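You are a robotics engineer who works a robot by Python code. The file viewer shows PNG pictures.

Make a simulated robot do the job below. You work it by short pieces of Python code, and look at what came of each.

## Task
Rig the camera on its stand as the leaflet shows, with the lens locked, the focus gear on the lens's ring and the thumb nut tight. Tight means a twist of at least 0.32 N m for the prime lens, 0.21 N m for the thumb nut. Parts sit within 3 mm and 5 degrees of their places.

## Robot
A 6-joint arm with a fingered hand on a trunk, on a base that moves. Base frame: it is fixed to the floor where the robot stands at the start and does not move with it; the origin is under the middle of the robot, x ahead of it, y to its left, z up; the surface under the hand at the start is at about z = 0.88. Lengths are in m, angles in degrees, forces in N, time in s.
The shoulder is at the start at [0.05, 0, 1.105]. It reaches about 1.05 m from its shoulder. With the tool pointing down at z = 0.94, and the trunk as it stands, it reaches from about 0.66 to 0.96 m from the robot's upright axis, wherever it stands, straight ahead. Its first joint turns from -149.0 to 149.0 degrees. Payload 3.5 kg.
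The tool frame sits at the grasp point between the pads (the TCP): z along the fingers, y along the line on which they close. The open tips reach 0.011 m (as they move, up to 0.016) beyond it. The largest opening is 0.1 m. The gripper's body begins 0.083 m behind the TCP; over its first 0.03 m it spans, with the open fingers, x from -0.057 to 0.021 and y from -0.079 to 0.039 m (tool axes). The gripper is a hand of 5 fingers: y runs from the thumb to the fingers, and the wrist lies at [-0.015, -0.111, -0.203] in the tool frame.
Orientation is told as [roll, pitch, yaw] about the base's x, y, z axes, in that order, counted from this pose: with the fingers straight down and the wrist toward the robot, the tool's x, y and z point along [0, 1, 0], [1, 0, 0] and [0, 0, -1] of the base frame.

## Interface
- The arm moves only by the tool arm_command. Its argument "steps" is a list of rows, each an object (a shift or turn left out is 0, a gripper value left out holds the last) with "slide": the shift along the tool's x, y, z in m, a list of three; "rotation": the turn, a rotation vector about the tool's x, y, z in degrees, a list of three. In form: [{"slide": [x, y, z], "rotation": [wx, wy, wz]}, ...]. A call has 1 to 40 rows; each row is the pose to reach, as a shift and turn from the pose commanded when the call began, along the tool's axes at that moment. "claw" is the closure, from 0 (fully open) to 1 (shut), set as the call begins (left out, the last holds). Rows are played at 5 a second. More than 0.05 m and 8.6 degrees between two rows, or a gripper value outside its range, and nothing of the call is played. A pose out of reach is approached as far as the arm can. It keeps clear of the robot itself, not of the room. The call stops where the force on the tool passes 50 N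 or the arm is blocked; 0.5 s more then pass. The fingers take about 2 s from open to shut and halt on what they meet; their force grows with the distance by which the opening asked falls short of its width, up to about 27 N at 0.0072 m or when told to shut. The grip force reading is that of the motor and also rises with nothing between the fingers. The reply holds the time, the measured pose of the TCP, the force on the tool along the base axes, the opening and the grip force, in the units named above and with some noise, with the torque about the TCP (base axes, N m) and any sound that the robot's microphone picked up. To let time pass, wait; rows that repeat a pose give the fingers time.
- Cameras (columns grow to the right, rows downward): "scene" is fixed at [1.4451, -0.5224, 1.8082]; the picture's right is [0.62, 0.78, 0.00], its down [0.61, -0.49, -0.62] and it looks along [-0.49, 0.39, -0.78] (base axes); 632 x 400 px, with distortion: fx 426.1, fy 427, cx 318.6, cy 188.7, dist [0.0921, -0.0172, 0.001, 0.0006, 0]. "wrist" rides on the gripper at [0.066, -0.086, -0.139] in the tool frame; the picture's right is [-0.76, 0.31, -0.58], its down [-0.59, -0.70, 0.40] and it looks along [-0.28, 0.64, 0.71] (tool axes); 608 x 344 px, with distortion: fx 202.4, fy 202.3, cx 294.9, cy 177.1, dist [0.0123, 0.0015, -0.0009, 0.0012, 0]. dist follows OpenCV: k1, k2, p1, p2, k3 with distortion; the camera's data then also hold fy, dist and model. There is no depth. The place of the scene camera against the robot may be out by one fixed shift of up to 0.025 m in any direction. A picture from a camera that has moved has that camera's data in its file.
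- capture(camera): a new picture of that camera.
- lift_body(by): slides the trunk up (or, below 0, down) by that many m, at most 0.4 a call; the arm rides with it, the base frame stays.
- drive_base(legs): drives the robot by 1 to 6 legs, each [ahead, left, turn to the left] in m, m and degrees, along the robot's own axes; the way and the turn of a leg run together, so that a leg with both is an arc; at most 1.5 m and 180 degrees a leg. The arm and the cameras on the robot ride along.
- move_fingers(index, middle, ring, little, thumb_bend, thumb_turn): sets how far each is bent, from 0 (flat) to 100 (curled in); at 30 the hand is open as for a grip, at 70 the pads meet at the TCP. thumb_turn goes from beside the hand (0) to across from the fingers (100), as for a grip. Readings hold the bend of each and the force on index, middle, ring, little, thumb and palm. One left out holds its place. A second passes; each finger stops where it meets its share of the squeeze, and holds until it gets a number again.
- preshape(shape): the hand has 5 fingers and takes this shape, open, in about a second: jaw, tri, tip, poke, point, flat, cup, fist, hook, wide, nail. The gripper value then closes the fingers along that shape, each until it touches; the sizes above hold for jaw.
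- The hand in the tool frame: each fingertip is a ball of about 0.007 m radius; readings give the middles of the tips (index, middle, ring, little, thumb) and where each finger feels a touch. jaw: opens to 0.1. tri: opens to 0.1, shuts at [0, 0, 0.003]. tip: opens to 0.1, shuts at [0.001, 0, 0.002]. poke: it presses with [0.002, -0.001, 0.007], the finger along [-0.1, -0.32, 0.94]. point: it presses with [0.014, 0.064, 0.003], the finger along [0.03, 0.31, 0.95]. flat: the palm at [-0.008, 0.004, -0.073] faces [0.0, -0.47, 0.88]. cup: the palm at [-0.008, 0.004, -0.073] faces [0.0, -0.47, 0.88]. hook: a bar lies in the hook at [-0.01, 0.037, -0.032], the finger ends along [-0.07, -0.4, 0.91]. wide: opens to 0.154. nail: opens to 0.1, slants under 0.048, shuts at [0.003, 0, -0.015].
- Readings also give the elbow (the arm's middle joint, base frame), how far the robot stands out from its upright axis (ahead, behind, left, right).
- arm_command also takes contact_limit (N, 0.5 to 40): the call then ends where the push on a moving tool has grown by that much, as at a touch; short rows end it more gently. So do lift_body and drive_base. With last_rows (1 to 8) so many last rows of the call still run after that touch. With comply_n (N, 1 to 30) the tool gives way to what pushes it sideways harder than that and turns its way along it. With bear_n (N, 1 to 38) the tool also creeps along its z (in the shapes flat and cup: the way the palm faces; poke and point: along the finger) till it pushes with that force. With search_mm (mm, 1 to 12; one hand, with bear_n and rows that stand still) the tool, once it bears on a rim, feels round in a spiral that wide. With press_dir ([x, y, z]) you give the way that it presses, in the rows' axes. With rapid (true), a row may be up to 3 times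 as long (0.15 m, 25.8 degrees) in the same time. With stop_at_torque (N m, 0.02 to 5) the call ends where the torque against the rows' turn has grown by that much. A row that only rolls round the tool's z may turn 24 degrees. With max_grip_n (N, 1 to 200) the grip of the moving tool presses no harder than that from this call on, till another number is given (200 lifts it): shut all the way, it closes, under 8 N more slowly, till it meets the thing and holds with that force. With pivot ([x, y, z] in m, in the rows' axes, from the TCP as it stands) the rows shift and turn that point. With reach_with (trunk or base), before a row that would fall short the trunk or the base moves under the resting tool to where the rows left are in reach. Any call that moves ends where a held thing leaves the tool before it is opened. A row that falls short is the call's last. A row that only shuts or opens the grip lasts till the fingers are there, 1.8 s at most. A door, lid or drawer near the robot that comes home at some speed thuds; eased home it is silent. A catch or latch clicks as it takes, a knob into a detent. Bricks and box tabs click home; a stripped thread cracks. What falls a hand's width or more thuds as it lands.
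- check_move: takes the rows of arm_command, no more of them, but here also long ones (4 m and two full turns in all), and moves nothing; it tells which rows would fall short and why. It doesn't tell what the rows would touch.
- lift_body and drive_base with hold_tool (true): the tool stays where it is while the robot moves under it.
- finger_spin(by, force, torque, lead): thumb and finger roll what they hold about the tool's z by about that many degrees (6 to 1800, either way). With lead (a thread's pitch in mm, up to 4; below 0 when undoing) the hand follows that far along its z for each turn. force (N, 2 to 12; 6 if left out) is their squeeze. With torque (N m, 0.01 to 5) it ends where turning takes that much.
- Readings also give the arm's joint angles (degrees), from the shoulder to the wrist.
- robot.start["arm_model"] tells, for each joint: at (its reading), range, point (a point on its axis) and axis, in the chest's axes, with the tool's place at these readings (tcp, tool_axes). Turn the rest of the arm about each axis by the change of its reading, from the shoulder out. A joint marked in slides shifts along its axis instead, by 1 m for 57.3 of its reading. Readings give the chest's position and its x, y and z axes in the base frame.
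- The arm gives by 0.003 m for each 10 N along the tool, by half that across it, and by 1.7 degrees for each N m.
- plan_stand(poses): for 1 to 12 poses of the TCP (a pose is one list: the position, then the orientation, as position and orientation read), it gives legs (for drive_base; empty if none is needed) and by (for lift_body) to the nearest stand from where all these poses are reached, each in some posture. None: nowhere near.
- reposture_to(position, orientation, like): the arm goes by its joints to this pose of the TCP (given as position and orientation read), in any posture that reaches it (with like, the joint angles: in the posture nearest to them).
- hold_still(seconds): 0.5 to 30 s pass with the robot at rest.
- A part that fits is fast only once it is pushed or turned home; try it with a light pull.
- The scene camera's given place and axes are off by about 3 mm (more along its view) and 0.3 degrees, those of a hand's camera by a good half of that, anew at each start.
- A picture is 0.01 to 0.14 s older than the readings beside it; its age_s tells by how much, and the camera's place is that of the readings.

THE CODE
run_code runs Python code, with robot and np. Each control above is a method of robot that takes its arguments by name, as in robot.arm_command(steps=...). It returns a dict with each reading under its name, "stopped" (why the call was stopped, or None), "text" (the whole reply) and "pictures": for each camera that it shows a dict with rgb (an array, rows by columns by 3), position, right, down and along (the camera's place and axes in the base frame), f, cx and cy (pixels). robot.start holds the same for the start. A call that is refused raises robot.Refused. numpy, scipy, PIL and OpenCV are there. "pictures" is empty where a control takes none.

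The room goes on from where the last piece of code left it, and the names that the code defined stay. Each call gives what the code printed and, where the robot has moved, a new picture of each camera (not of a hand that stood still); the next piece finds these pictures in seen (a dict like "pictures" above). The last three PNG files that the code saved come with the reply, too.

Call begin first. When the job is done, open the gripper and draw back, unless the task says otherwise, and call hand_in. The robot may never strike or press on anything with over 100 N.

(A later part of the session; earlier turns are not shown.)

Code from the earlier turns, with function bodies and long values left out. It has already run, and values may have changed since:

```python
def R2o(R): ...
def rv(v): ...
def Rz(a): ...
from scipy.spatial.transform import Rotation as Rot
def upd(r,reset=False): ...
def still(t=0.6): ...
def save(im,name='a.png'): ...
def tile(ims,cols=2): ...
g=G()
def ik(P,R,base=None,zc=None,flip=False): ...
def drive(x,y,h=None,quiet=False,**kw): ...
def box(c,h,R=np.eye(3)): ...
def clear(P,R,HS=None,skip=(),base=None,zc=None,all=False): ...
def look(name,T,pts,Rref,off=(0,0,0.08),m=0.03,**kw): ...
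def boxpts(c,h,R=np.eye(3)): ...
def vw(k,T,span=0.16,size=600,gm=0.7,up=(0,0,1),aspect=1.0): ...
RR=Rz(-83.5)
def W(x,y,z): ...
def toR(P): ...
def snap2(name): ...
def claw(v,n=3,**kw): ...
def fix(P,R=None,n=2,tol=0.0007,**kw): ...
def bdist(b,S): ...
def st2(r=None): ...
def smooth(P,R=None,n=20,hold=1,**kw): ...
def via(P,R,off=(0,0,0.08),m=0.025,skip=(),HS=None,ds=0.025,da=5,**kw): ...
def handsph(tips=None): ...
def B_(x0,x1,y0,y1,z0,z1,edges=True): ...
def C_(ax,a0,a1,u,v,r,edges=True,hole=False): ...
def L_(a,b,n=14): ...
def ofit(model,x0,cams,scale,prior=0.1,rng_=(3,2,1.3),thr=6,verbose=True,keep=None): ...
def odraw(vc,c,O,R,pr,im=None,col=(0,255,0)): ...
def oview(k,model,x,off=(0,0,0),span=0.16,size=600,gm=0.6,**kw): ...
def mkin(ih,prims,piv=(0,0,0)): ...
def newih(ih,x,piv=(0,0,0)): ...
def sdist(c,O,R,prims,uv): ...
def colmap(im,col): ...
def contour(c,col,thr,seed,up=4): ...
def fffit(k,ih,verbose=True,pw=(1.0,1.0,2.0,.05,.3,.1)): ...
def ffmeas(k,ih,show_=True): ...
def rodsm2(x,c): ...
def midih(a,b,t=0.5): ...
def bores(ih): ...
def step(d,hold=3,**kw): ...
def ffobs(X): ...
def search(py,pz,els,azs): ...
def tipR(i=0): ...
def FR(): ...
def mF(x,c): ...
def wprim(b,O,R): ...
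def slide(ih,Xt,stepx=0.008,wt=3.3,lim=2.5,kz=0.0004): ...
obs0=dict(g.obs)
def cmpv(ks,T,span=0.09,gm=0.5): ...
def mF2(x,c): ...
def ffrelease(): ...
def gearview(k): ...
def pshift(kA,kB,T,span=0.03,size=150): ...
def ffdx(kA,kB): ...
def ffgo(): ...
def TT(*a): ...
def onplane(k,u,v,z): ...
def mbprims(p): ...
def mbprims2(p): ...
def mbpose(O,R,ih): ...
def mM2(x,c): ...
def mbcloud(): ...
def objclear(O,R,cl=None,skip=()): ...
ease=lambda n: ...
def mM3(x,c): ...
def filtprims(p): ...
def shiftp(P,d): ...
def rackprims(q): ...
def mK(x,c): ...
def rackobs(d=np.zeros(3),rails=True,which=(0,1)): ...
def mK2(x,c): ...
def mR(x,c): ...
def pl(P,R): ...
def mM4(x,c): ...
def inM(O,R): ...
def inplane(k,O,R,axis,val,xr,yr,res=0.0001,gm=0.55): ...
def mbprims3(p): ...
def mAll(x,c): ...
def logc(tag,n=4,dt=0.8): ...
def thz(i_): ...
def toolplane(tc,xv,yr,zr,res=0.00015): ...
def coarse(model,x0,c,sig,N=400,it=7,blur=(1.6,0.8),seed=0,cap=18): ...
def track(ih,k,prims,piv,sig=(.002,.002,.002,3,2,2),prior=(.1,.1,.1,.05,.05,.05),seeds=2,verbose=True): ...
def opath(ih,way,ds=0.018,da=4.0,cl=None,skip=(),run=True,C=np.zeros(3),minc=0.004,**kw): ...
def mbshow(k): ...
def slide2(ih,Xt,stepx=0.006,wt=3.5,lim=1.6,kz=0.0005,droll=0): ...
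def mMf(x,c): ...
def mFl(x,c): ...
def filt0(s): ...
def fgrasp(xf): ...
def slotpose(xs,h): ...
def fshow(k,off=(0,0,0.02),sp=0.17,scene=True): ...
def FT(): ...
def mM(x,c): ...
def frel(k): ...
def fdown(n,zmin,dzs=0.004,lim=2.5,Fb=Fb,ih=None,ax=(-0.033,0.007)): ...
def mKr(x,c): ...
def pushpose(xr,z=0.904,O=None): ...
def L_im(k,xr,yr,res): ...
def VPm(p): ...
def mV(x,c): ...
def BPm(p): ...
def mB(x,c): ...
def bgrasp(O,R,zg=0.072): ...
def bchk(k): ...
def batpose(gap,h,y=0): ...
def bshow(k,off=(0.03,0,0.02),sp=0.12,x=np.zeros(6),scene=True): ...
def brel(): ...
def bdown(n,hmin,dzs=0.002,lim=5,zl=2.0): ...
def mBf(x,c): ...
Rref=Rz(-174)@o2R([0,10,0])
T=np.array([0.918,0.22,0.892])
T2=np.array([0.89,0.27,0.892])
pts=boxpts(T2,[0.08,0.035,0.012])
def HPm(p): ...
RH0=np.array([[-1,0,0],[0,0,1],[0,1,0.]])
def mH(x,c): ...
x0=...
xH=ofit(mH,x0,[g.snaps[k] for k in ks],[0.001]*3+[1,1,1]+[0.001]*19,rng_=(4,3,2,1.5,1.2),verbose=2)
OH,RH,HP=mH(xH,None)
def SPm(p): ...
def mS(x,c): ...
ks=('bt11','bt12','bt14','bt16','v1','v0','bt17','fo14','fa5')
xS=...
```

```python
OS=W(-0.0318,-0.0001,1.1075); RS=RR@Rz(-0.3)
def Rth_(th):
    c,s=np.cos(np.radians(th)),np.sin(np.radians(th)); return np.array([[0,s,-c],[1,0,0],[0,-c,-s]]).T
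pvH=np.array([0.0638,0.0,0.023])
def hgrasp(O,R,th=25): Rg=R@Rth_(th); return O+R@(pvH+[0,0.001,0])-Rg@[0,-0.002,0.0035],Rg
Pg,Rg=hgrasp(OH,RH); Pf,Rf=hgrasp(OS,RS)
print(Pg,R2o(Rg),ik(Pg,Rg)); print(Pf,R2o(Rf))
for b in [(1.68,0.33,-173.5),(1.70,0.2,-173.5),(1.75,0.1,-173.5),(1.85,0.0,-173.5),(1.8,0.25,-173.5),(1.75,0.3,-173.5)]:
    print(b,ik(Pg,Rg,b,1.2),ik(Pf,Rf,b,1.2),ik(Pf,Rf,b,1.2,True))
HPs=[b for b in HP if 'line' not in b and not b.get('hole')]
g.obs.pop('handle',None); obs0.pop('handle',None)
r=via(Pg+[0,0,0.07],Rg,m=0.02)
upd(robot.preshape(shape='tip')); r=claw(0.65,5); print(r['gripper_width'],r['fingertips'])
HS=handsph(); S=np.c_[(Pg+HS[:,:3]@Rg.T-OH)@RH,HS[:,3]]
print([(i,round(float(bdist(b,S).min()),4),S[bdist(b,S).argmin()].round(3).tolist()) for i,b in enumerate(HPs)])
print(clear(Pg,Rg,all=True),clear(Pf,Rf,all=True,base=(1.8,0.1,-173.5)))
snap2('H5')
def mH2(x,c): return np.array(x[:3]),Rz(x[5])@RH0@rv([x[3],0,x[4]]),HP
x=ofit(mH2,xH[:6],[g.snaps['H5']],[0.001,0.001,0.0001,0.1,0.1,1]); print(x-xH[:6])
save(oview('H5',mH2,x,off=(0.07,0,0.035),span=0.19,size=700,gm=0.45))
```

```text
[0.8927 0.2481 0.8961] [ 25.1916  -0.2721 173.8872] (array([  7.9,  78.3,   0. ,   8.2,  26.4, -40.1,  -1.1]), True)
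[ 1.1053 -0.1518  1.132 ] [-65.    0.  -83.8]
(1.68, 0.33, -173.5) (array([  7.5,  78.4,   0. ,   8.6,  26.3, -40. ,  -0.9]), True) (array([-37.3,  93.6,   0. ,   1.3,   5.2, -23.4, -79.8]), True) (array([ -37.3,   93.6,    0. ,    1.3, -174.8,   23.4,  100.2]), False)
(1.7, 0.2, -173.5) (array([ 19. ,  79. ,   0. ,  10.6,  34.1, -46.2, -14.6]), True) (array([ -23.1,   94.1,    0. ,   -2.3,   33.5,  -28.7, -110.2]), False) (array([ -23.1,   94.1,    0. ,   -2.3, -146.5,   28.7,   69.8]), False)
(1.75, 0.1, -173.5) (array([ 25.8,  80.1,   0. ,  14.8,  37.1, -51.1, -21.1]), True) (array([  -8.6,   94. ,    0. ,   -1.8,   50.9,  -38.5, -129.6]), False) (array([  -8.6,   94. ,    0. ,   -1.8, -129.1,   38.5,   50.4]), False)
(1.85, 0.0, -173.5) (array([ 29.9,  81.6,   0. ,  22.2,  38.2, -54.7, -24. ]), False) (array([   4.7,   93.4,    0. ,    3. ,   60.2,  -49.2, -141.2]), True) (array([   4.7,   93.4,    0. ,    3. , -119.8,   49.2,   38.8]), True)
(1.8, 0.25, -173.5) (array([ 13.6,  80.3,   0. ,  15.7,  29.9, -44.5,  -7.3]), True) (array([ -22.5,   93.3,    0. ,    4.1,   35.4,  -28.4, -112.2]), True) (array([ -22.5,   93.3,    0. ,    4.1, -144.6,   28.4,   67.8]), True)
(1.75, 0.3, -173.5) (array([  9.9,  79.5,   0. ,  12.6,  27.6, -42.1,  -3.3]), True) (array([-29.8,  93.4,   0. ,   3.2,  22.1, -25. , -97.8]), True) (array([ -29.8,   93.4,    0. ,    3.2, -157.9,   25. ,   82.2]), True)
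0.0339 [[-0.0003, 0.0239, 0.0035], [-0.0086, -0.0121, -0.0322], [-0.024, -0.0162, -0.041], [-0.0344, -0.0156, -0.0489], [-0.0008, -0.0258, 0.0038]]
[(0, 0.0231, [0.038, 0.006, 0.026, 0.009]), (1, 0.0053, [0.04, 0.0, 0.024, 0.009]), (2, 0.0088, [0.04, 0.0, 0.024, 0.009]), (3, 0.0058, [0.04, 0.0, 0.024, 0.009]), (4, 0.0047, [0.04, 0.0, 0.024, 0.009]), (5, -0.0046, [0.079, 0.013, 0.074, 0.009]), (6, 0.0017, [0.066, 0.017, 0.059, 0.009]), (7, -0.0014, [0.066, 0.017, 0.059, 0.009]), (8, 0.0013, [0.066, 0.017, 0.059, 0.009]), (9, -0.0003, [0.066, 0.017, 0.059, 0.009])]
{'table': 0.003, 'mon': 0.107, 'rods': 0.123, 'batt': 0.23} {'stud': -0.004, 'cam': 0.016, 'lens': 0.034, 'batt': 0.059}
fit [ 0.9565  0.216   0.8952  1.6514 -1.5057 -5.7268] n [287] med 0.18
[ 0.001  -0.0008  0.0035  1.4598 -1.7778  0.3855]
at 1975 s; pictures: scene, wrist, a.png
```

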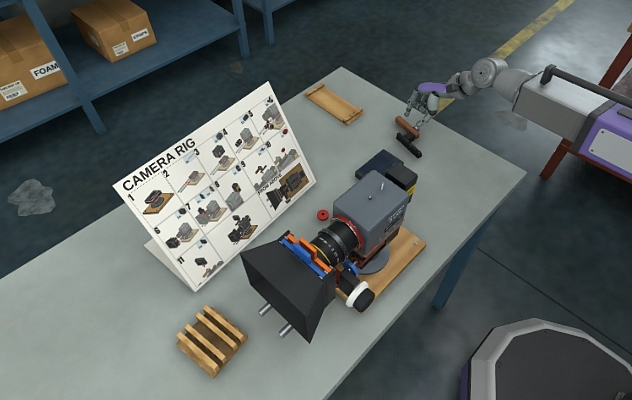

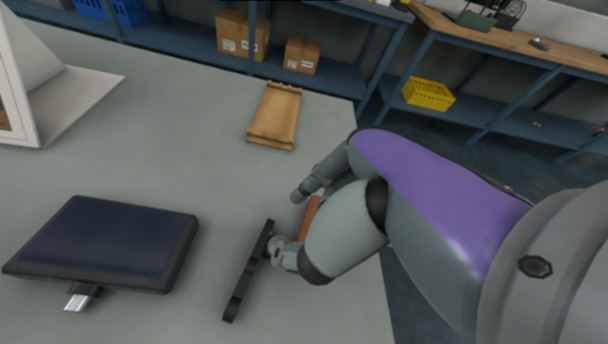

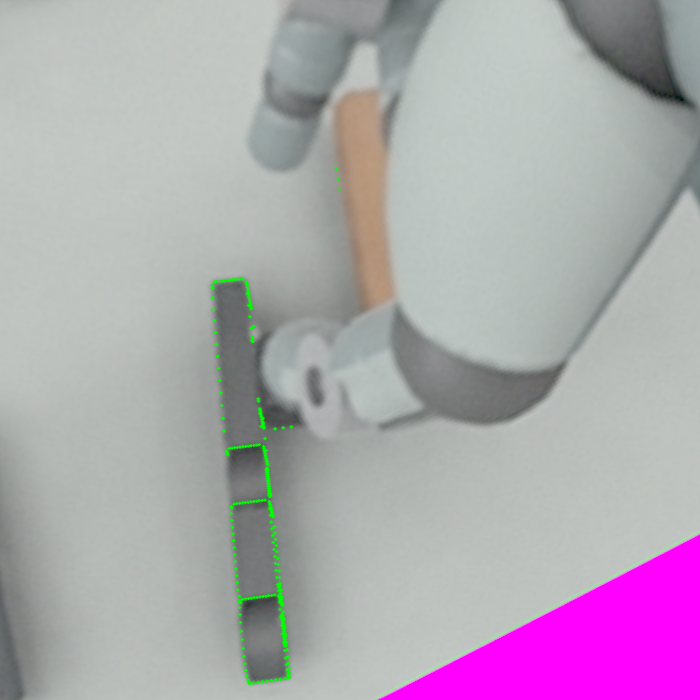

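```python
Pg,Rg=hgrasp(OH,RH,16); Pf,Rf=hgrasp(OS,RS,16)
S=np.c_[(Pg+HS[:,:3]@Rg.T-OH)@RH,HS[:,3]]
print([(i,round(float(bdist(b,S).min()),4)) for i,b in enumerate(HPs)])
print(clear(Pg,Rg,all=True),clear(Pf,Rf,all=True,base=(1.8,0.25,-173.5)), ik(Pf,Rf,(1.8,0.25,-173.5),1.2))
r=smooth(Pg+[0,0,0.03],Rg,n=8,hold=2)
fix(Pg+[0,0,0.03],Rg)
snap2('H6')
x=ofit(mH2,xH[:6],[g.snaps[k] for k in ('H5','H6','H6s')],[0.001,0.001,0.00002,0.02,0.02,1]); print(x-xH[:6])
save(oview('H6',mH2,xH[:6],off=(0.07,0,0.035),span=0.19,size=700,gm=0.45))
```

```text
[(0, 0.0227), (1, 0.0054), (2, 0.0089), (3, 0.0058), (4, 0.0047), (5, 0.0023), (6, 0.0067), (7, 0.0033), (8, 0.0067), (9, 0.005)]
{'table': 0.003, 'mon': 0.107, 'rods': 0.121, 'batt': 0.208} {'stud': -0.004, 'cam': 0.016, 'lens': 0.034, 'batt': 0.056} (array([ -23. ,   90.2,    0. ,    3.3,   48.1,  -19.5, -130. ]), True)
fit [ 0.9563  0.2159  0.8921  0.1785 -0.0273 -6.1005] n [265, 342, 351] med 0.18
[ 0.0008 -0.0008  0.0004 -0.0131 -0.2994  0.0118]
at 1979 s; pictures: scene, wrist, a.png
```

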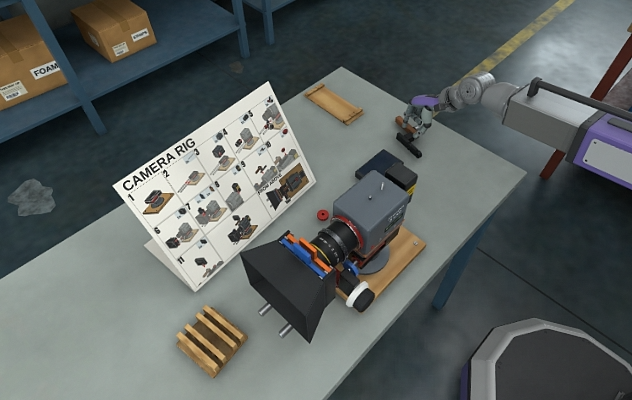

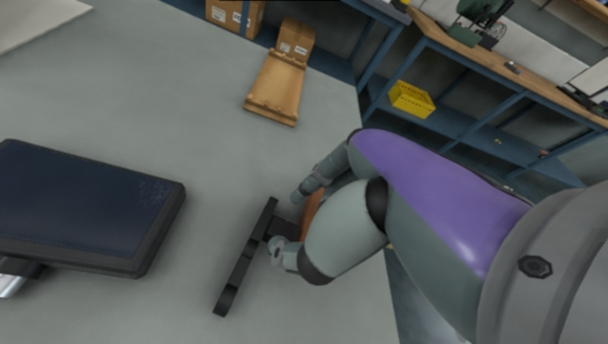

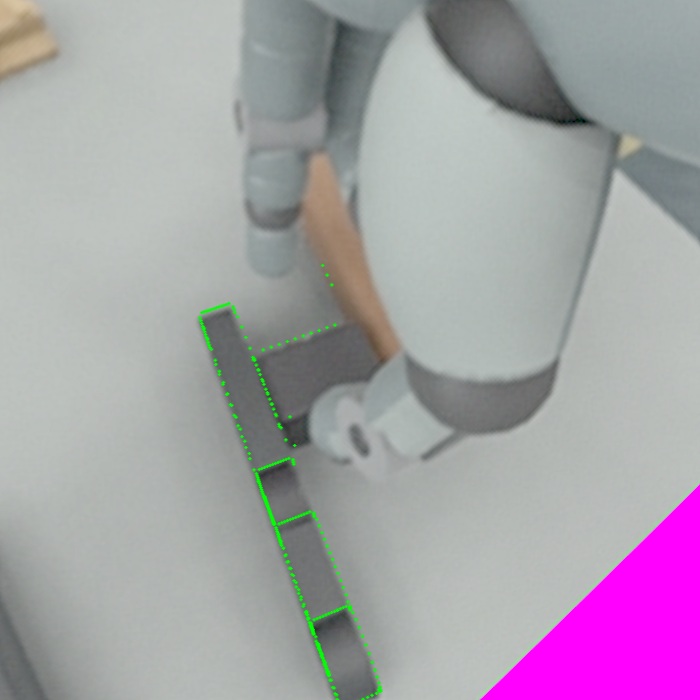

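```python
xH[:2]=x[:2]; xH[2]=0.8912; OH,RH,_=mH2(xH[:6],None)
Pg,Rg=hgrasp(OH,RH,16)
r=smooth(g.cP+(Pg+[0,0,0.008]-g.P),g.cR,n=8,hold=3,contact_limit=1.5); print(r['stopped']); inM(OH,RH)
r=smooth(g.cP+(Pg-g.P),g.cR,n=5,hold=3,contact_limit=1.5); print(r['stopped']); inM(OH,RH); st2()
```

```text
None
tips [[0.0898, 0.0105, 0.0247], [0.0537, 0.0424, 0.0425], [0.0495, 0.0465, 0.0597], [0.05, 0.0512, 0.0719], [0.0401, 0.0099, 0.0249]]
touch []
None
tips [[0.0902, 0.0002, 0.022], [0.054, 0.0321, 0.0398], [0.0498, 0.0362, 0.057], [0.0504, 0.0409, 0.0692], [0.0405, -0.0004, 0.0222]]
touch []
1983.4 [0.8928 0.2454 0.895 ] [0.29, -0.1, 0.14] [0.03, -0.03, -0.01] [0.0, 0.0, 0.0, 0.0, 0.0, 0.0] []
at 1983 s; pictures: scene, wrist
```

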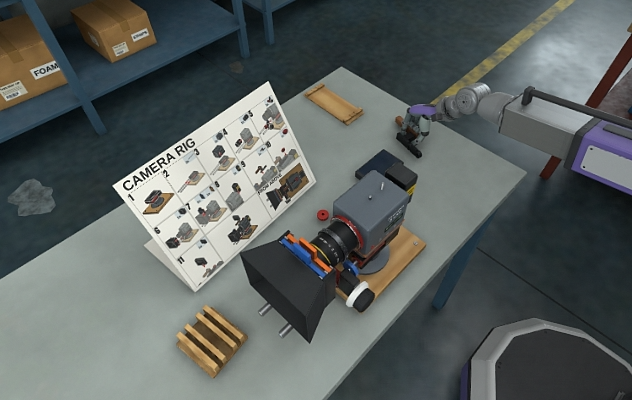

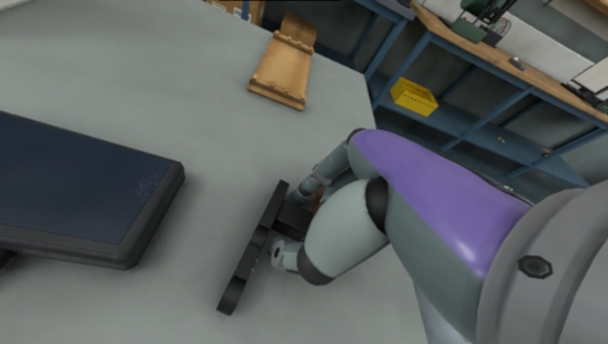

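```python
r=smooth(g.cP+RH@[0,0.0008,0.001],g.cR,n=2,hold=2)
r=claw(1.0,9,max_grip_n=13); st2(); inM(OH,RH); print(r['gripper_width'])
snap2('H7')
x=ofit(mH2,xH[:6],[g.snaps[k] for k in ('H7','H7s')],[0.001,0.001,0.00002,0.02,0.02,1]); print(x-xH[:6])
O,R,_=mH2(x,None)
ihh=(g.R.T@(O-g.P),g.R.T@R)
r=smooth(g.cP+[0,0,0.015],g.cR,n=8,hold=5); st2()
snap2('H8')
m=mkin(ihh,HP,pvH); x=ofit(m,np.zeros(6),[g.snaps['H8'],g.snaps['H8s']],[0.001]*3+[1]*3)
save(tile([oview(k,m,x,off=(0.06,0,0.025),span=0.17,size=700,gm=0.45) for k in ('H8','H8s')]))
```

```text
1987.3 [0.8938 0.2473 0.8962] [0.19, 0.03, -0.09] [0.01, -0.01, -0.01] [9.9, 0.1, 0.0, 0.0, 10.0, 0.0] [0.0034, None, None, None, 0.0021]
tips [[0.0829, 0.0027, 0.0225], [0.0488, 0.0478, 0.0453], [0.0449, 0.0503, 0.0623], [0.0484, 0.0566, 0.0735], [0.0505, 0.0024, 0.0239]]
touch [[0.0772, 0.0015, 0.0237], None, None, None, [0.0556, 0.0027, 0.0241]]
0.0226
fit [ 0.9549  0.2183  0.8916  0.0786  0.2725 -4.9157] n [324, 295] med 0.21
[-0.0014  0.0024  0.0004 -0.113   0.0004  1.1966]
1990.6 [0.8921 0.2456 0.9101] [-0.21, 0.03, -1.32] [-0.02, -0.04, 0.0] [10.5, 0.0, 0.0, 0.0, 10.4, 0.0] [0.0026, None, None, None, 0.0024]
fit [-0.0014  0.0025  0.0007  0.9149 -3.2852 -3.6085] n [250, 261] med 0.18
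at 1991 s; pictures: scene, wrist, a.png
```

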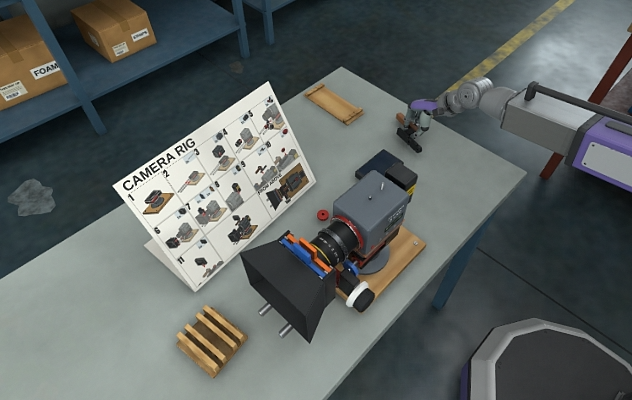

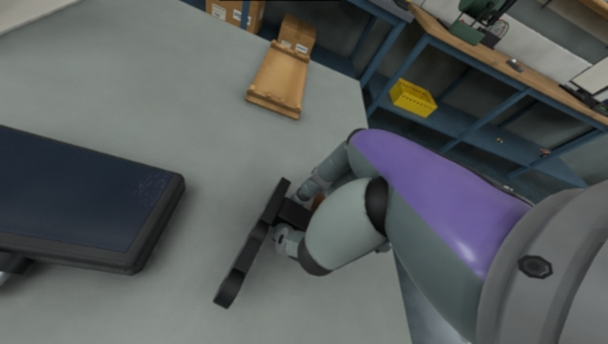

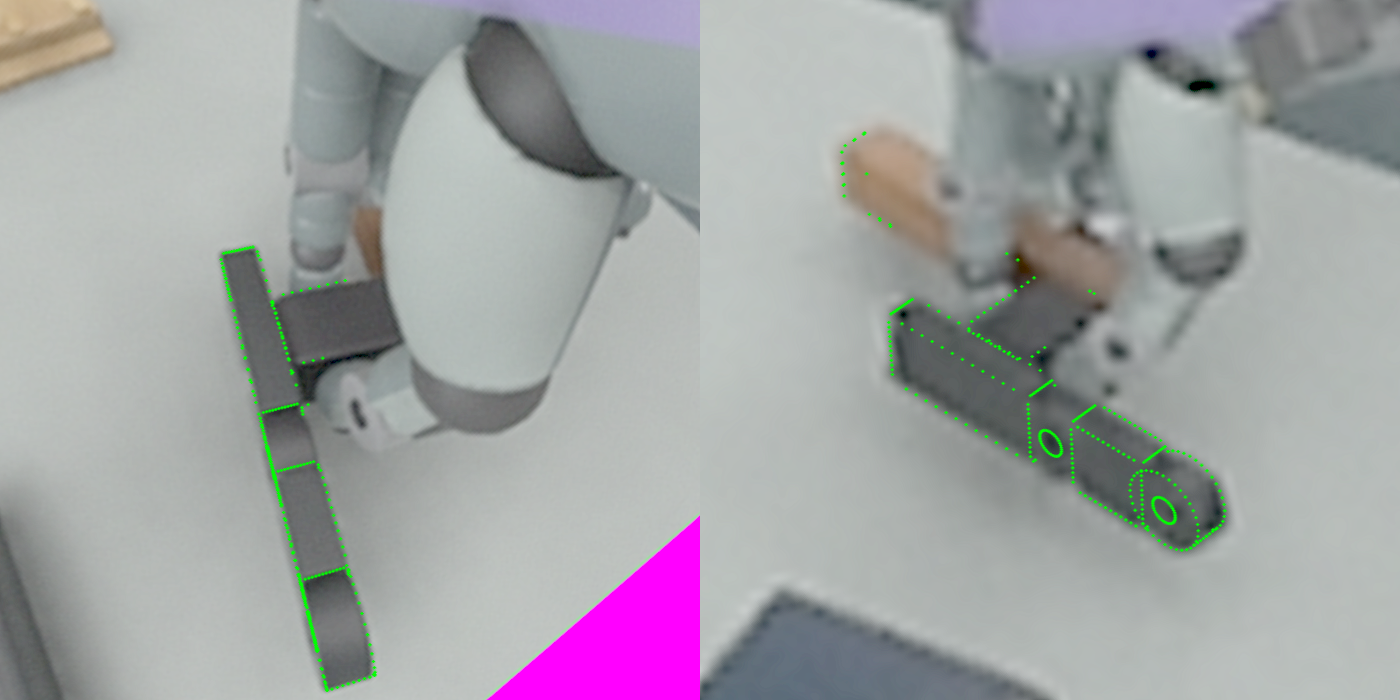

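```python
still(5); snap2('H9'); st2()
x9=ofit(m,x,[g.snaps['H9'],g.snaps['H9s']],[0.001]*3+[1]*3); print(x9-x)
ihh=newih(ihh,x9,pvH)
print([(ihh[1].T@(np.array(t)-ihh[0])).round(4) for t in g.r['touch'] if t])
HC=np.vstack([boxpts([0.04,0,0.0047],[0.051,0.0105,0.0047]),boxpts([0.101,0,0.049],[0.048,0.01,0.01]),boxpts([0.081,0,0.066],[0.01,0.01,0.006]),boxpts([0.04,0,0.0047],[0.015,0.0105,0.0047])])
Pf,Rf=mbpose(OS,RS,ihh); print(R2o(Rf))
for b in [(1.68,0.33,-173.5),(1.8,0.25,-173.5),(1.8,0.35,-173.5),(1.75,0.35,-173.5),(1.75,0.35,-160),(1.9,0.0,-173.5)]:
    print(b,ik(Pf,Rf,b,1.2),ik(Pf+[0,0,0.1],Rf,b,1.2))
print(robot.start['arm_model']['range'],g.r['chest position'],g.r['trunk travel left (down, up)'])
```

```text
1996.6 [0.8931 0.2461 0.9102] [-0.16, -0.05, -1.28] [0.0, -0.03, 0.0] [10.3, 0.1, 0.0, 0.0, 10.3, 0.0] [0.0035, None, None, None, 0.0022]
fit [-0.0019  0.0026  0.0007  1.4388 -1.9698 -3.4882] n [245, 271] med 0.21
[-0.0005  0.0001 -0.      0.5239  1.3154  0.1203]
[array([ 0.077 , -0.0016,  0.0229]), array([ 0.0555, -0.0017,  0.0234])]
[-75.0609   0.5714 -80.1469]
(1.68, 0.33, -173.5) (array([ -36.5,   89.9,    0. ,    0.6,   21.3,  -13. , -103.2]), True) (array([-36.5, 101.4,   0. ,   1.1,  11.6, -24.1, -92.9]), True)
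(1.8, 0.25, -173.5) (array([ -21.4,   89.9,    0. ,    3.5,   57.6,  -23.1, -141.1]), True) (array([ -21.4,  100.4,    0. ,    4.1,   41.6,  -30. , -123.2]), True)
(1.8, 0.35, -173.5) (array([ -30. ,   89.9,    0. ,    6.6,   42.3,  -16.5, -124.9]), True) (array([ -30. ,   99.4,    0. ,    7.1,   27.6,  -24.4, -109.2]), True)
(1.75, 0.35, -173.5) (array([ -33. ,   89.9,    0. ,    4.4,   33.6,  -14.6, -115.9]), True) (array([ -33. ,  100.1,    0. ,    4.9,   20.3,  -23.8, -101.8]), True)
(1.75, 0.35, -160) (array([ -18.5,   89.9,    0. ,    4.1,   36.9,  -15.2, -119.3]), True) (array([ -18.5,  100.2,    0. ,    4.6,   22.6,  -24.2, -104.1]), True)
(1.9, 0.0, -173.5) (array([   6.1,   89.9,    0. ,    5.7,   73.7,  -48.5, -160.4]), True) (array([   6.1,   99.7,    0. ,    6.1,   66. ,  -51.9, -148.5]), True)
[[-147.0, 147.0], [38.0, 138.0], [0.0, 0.0], [0.0, 19.0], [-164.0, 164.0], [-115.0, 115.0], [-172.0, 172.0]] [1.6697, 0.3272, 1.1986] [-0.694, 0.016]
at 1997 s; pictures: scene, wrist
```

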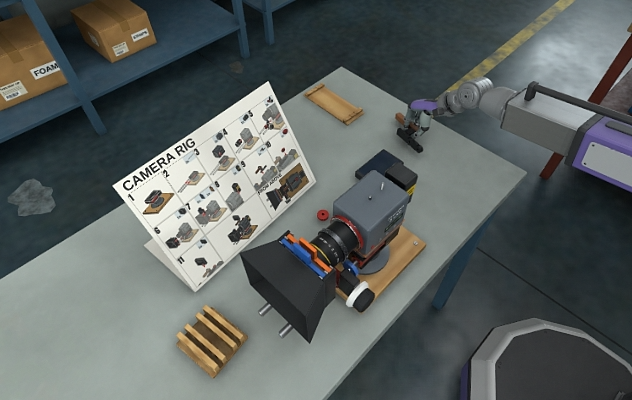

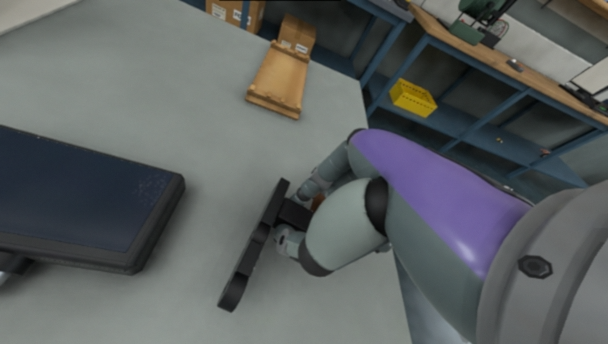

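```python
O1=g.cP+g.cR@ihh[0]; R1=g.cR@ihh[1]
Oa=O1+[0,0,0.12]
Ou=np.array([0.93,0.24,1.08]); Ru=RS
Pu,Rtu=mbpose(Ou,Ru,ihh); print(ik(Pu,Rtu))
r=opath(ihh,[(Oa,R1),(Ou,Ru)],cl=HC,C=pvH,ds=0.015,da=3.5)
st2(); snap2('H10')
m=mkin(ihh,HP,pvH); x=ofit(m,np.zeros(6),[g.snaps['H10'],g.snaps['H10s']],[0.001]*3+[1]*3,rng_=(4,3,2,1.3))
save(tile([oview(k,m,x,off=(0.06,0,0.025),span=0.17,size=700,gm=0.45) for k in ('H10','H10s')]))
```

```text
(array([   6.1,   87. ,    0. ,    2.1,   76.2,  -47.6, -164.1]), True)
rows 72 hand (0.02, 'table') thing (0.015, 'table') every row is in reach
2011.8 [0.9382 0.1749 1.1042] [-0.4, -0.2, -1.6] [0.01, -0.03, 0.0] [10.5, 0.0, 0.0, 0.0, 10.5, 0.1] [0.0031, None, None, None, 0.0024]
fit [-0.0006 -0.0025 -0.002   7.6882  0.5899  3.7755] n [187, 225] med 0.24
at 2012 s; pictures: scene, wrist, a.png
```

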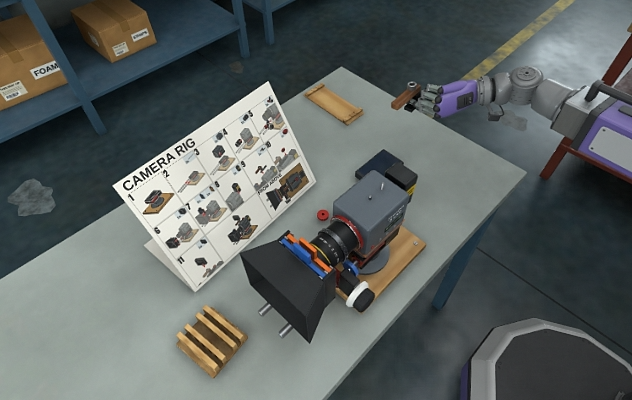

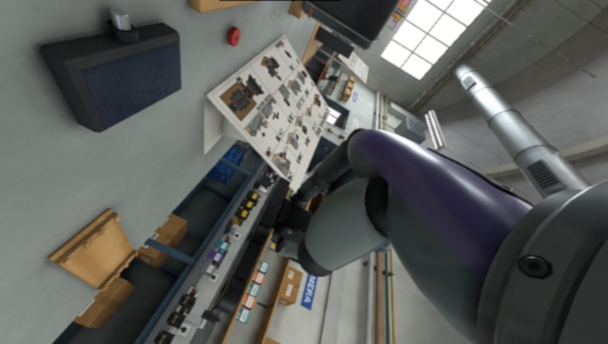

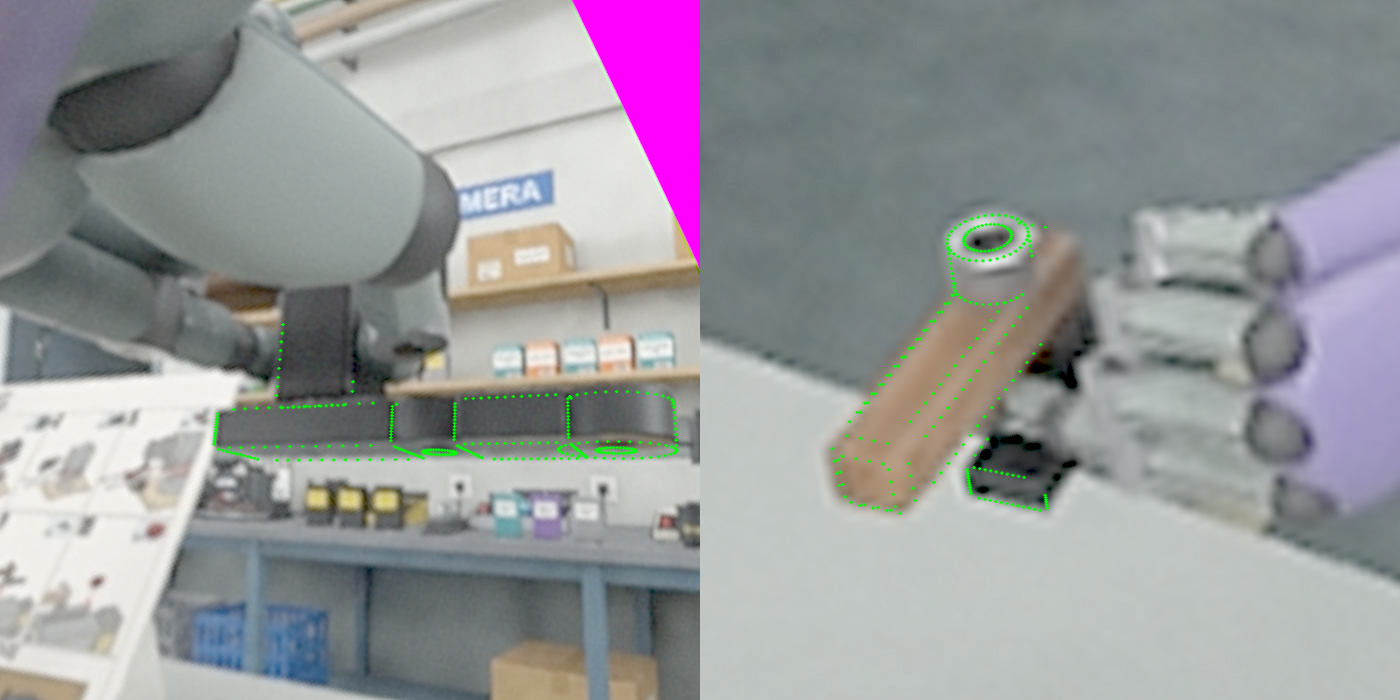

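```python
ihh=newih(ihh,x,pvH)
def hfit(k,sc=True,x0=np.zeros(6),rg=(3,2,1.3)):
    global ihh
    snap2(k); m=mkin(ihh,HP,pvH); x=ofit(m,x0,[g.snaps[k]]+([g.snaps[k+'s']] if sc else []),[0.001]*3+[1.5,1,1],rng_=rg,prior=0.3)
    return m,x
O1=g.cP+g.cR@ihh[0]; R1=g.cR@ihh[1]; C=O1+R1@pvH
Ru=RS@Rz(-12)
r=opath(ihh,[(C-Ru@pvH,Ru)],cl=HC,C=pvH,ds=0.015,da=3.5)
m,x=hfit('H11'); st2()
still(4)
m,x=hfit('H12'); st2()
save(tile([oview(k,m,x,off=(0.06,0,0.025),span=0.17,size=700,gm=0.45) for k in ('H12','H12s')]))
```

```text
rows 8 hand (0.131, 'batt') thing (0.139, 'batt') every row is in reach
fit [ 0.     -0.0002  0.0008 -0.7757  0.2103  1.0625] n [189, 184] med 0.25
2015.1 [0.9368 0.1735 1.1044] [-0.15, -0.12, -0.97] [0.0, -0.03, 0.0] [10.7, 0.0, 0.0, 0.0, 10.7, 0.1] [0.0036, None, None, None, 0.0017]
fit [ 0.0001 -0.0004  0.0008 -0.6084  0.2523  1.2102] n [186, 187] med 0.26
2019.6 [0.9368 0.1735 1.1044] [0.1, -0.47, -1.35] [0.01, -0.01, 0.01] [10.7, 0.0, 0.0, 0.1, 10.7, 0.1] [0.0028, None, None, None, 0.0027]
at 2020 s; pictures: scene, wrist, a.png
```

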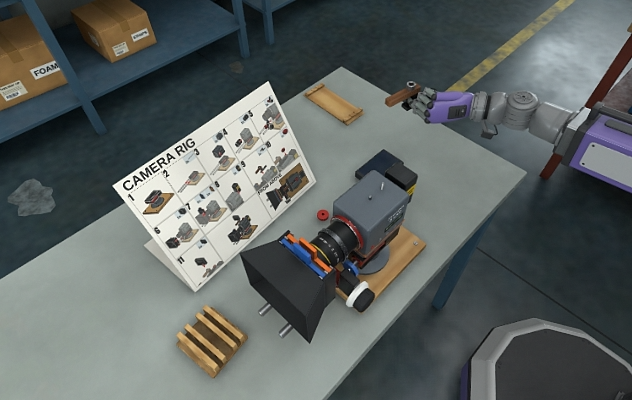

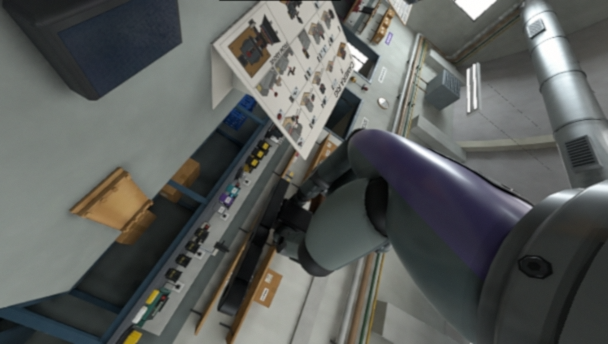

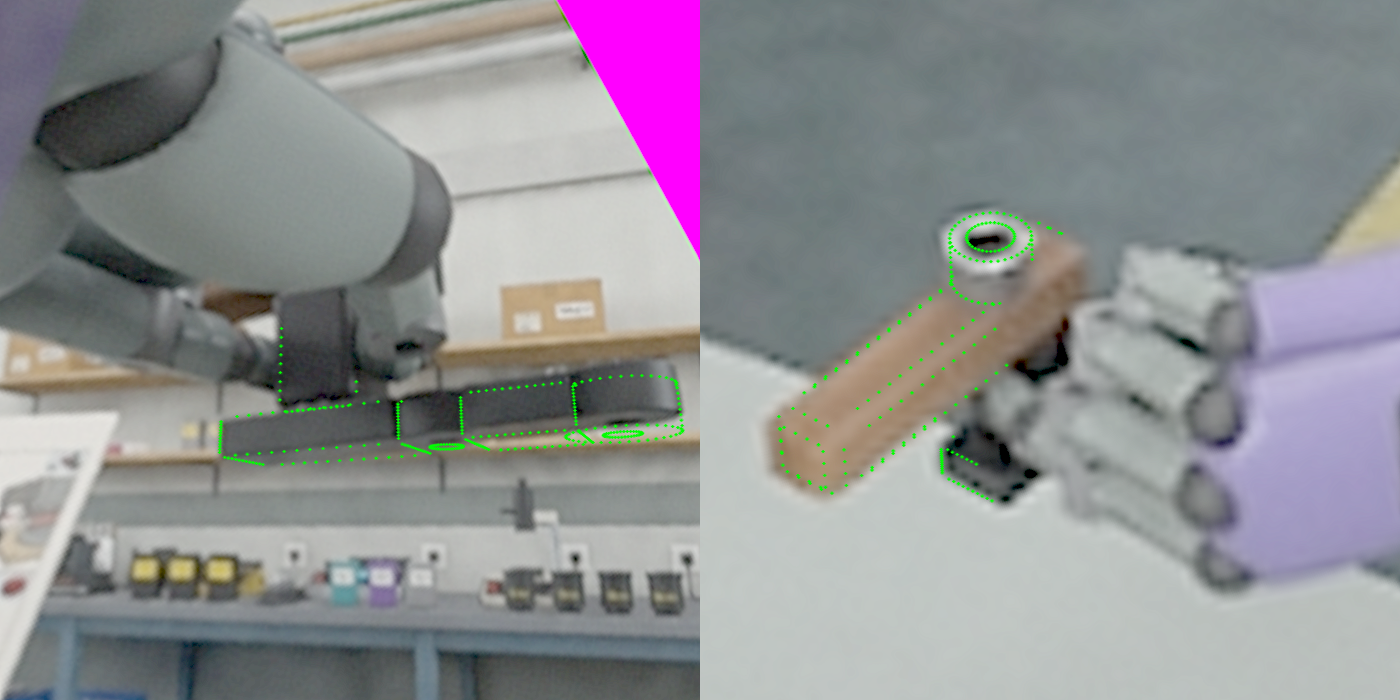

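```python
ihh=newih(ihh,x,pvH)
Pf,Rf=mbpose(OS,RS,ihh); print(R2o(Rf))
bb=(1.82,0.22,-173.5)
print(clear(Pf,Rf,all=True,base=bb),ik(Pf,Rf,bb,1.2),ik(Pf+[0,0,0.08],Rf,bb,1.2))
O1=g.cP+g.cR@ihh[0]; R1=g.cR@ihh[1]
r=opath(ihh,[(O1+[0.0,-0.05,0.12],R1)],cl=HC,C=pvH,ds=0.018)
drive(*bb,quiet=True); print(g.r['robot x, y, heading'],toR(g.P))
r=opath(ihh,[(OS+[0,0,0.09],RS),(OS+[0,0,0.04],RS)],cl=HC,C=pvH,ds=0.015,da=3)
m,x=hfit('H13'); st2()
SP=SPm(xS[1:]-np.array([0,0,0,0,0,0,-0.001,-0.001])); OSP=W(0,0,1.1075)
def hshow(k,x=np.zeros(6),off=(0.04,0,0.0),sp=0.13,scene=True):
    m=mkin(ihh,HP,pvH); ims=[]
    for kk in ((k,k+'s') if scene else (k,)):
        c=g.snaps[kk]; O,R,pr=m(x,c); v=vw(kk,O+R@np.array(off),sp,700,0.45); im=v['rgb']
        try: im=odraw(v,c,O,R,pr)
        except TypeError: pass
        try: im=odraw(v,c,OSP,RR,SP,im,(255,0,0))
        except TypeError: pass
        ims+=[v['rgb'],im]
    save(tile(ims))
hshow('H13',x,sp=0.16)
```

```text
[-82.1505  -0.0297 -85.1901]
{'stud': 0.001, 'cam': 0.016, 'lens': 0.035, 'batt': 0.055} (array([ -20.1,   87.2,    0. ,    3.1,   76.8,  -15.9, -163.3]), True) (array([ -20.1,   95.8,    0. ,    3.2,   52.4,  -19.7, -137.7]), True)
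rows 12 hand (0.12, 'batt') thing (0.149, 'batt') every row is in reach
[1.8184, 0.2212, -173.6] [-0.1348 -0.001   1.2244]
rows 24 hand (0.037, 'stud') thing (0.022, 'stud') every row is in reach
fit [ 0.0009  0.0005 -0.0001  0.3426  0.8611 -2.3035] n [264, 271] med 0.29
2030.3 [ 1.105  -0.1507  1.1727] [-0.12, 0.08, -1.14] [0.05, 0.05, -0.02] [9.7, 0.1, 0.1, 0.0, 9.7, 0.0] [0.0035, None, None, None, 0.0016]
at 2030 s; pictures: scene, wrist, a.png
```

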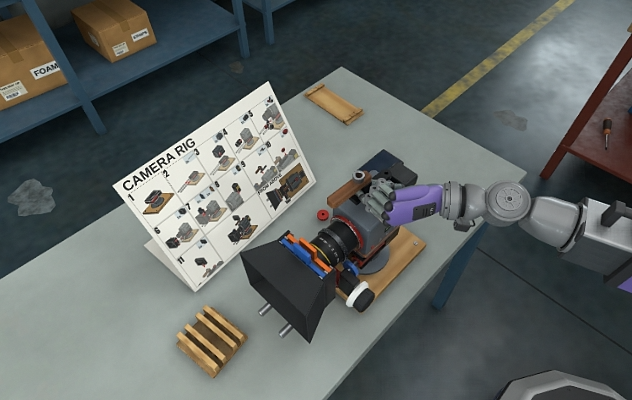

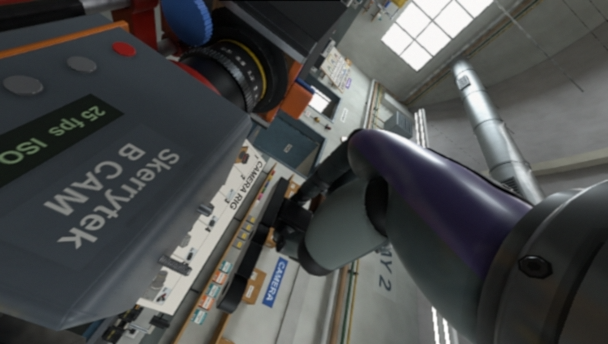

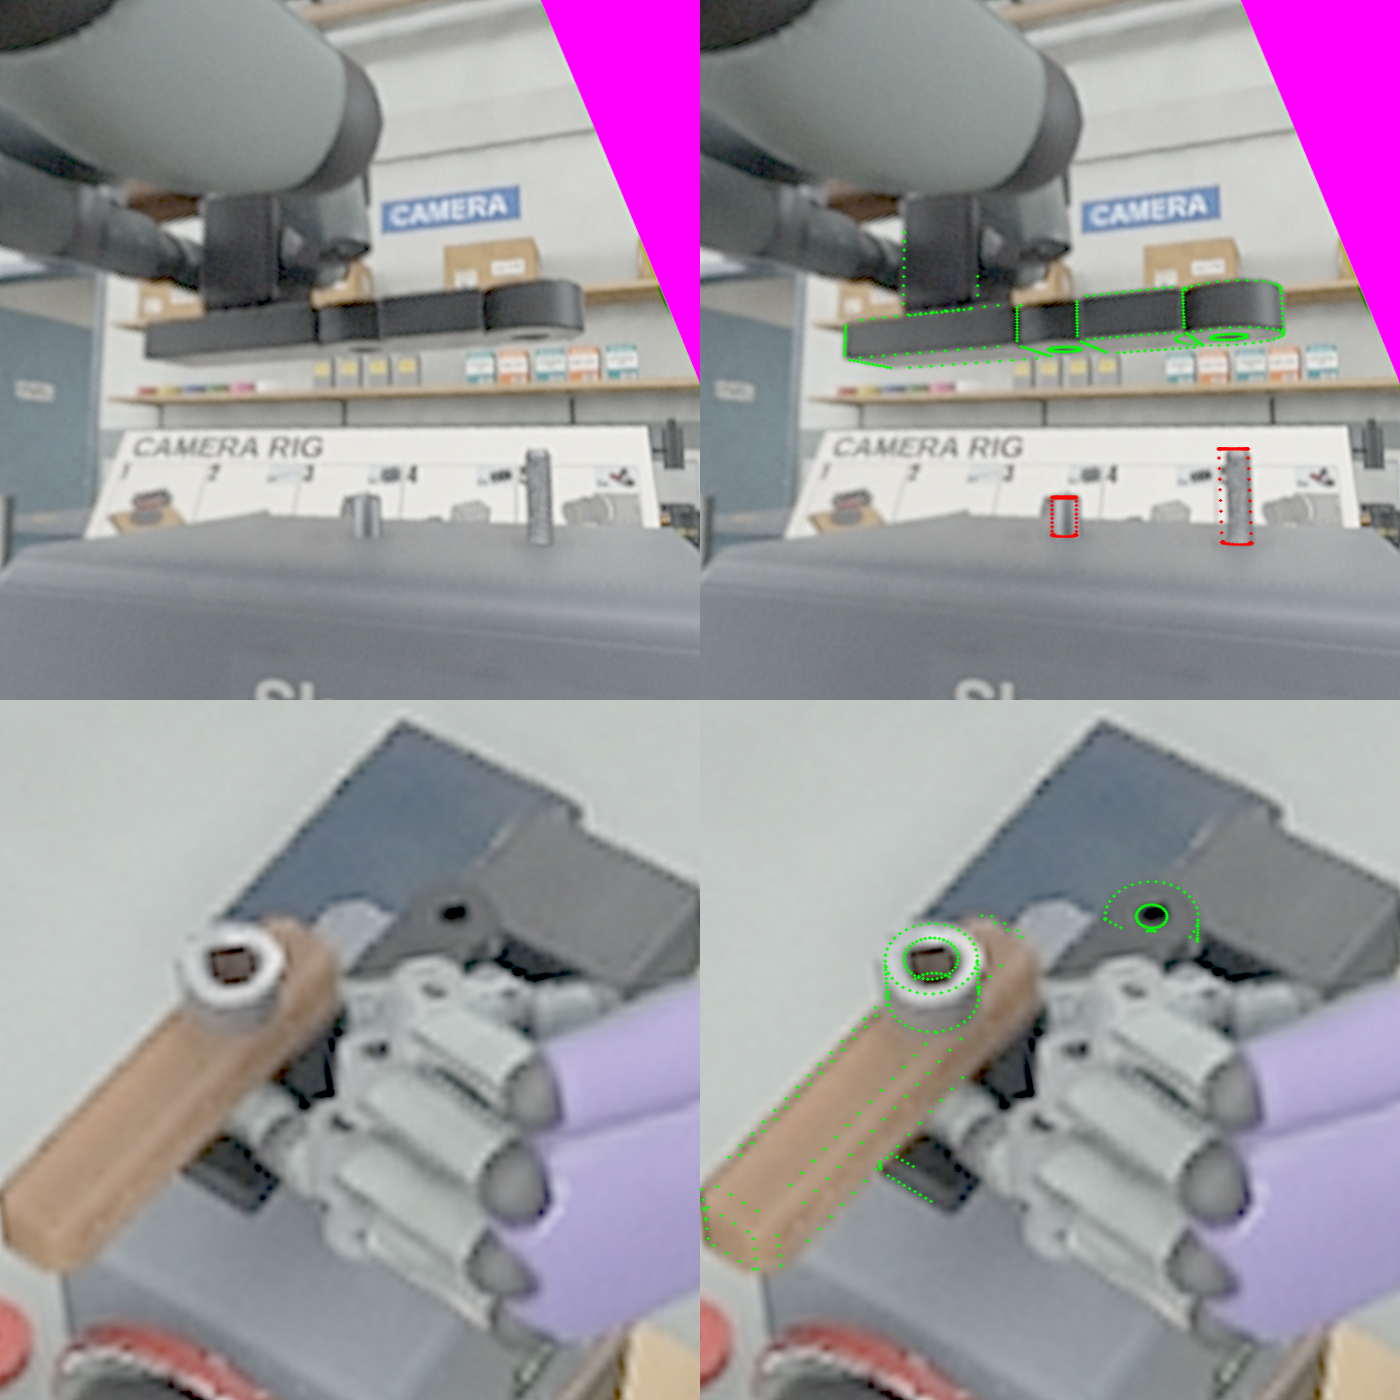

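```python
ihh=newih(ihh,x,pvH)
def hrel(x=np.zeros(6)):
    ih=newih(ihh,x,pvH); O=g.P+g.R@ih[0]; R=g.R@ih[1]; return (RS.T@(O-OS)*1000).round(1),(RS.T@(O+R@[0.037,0,0]-OS)*1000-[37,0,0]).round(1),Rot.from_matrix(RS.T@R).as_rotvec(degrees=True).round(1)
print(hrel())
P,R=mbpose(OS+[0,0,0.025],RS,ihh)
r=smooth(P,R,n=10,hold=3,contact_limit=1.5); print(r['stopped'])
m,x=hfit('H14'); print(hrel(x)); st2()
hshow('H14',x,sp=0.11,off=(0.025,0,0))
```

```text
(array([-0.1,  2.8, 41.6]), array([-0.2,  1.5, 41.1]), array([ 0.2,  0.7, -2. ]))
None
fit [ 0.0001 -0.0002  0.0003 -0.0409  1.3304  0.0085] n [261, 278] med 0.3
(array([-1.1, -0.2, 27. ]), array([-1.1,  0. , 26.1]), array([-0.1,  1.4,  0.3]))
2033.6 [ 1.1048 -0.1498  1.157 ] [-0.07, -0.21, -1.78] [0.04, 0.0, 0.03] [9.8, 0.1, 0.0, 0.0, 9.8, 0.1] [0.0037, None, None, None, 0.0016]
at 2034 s; pictures: scene, wrist, a.png
```

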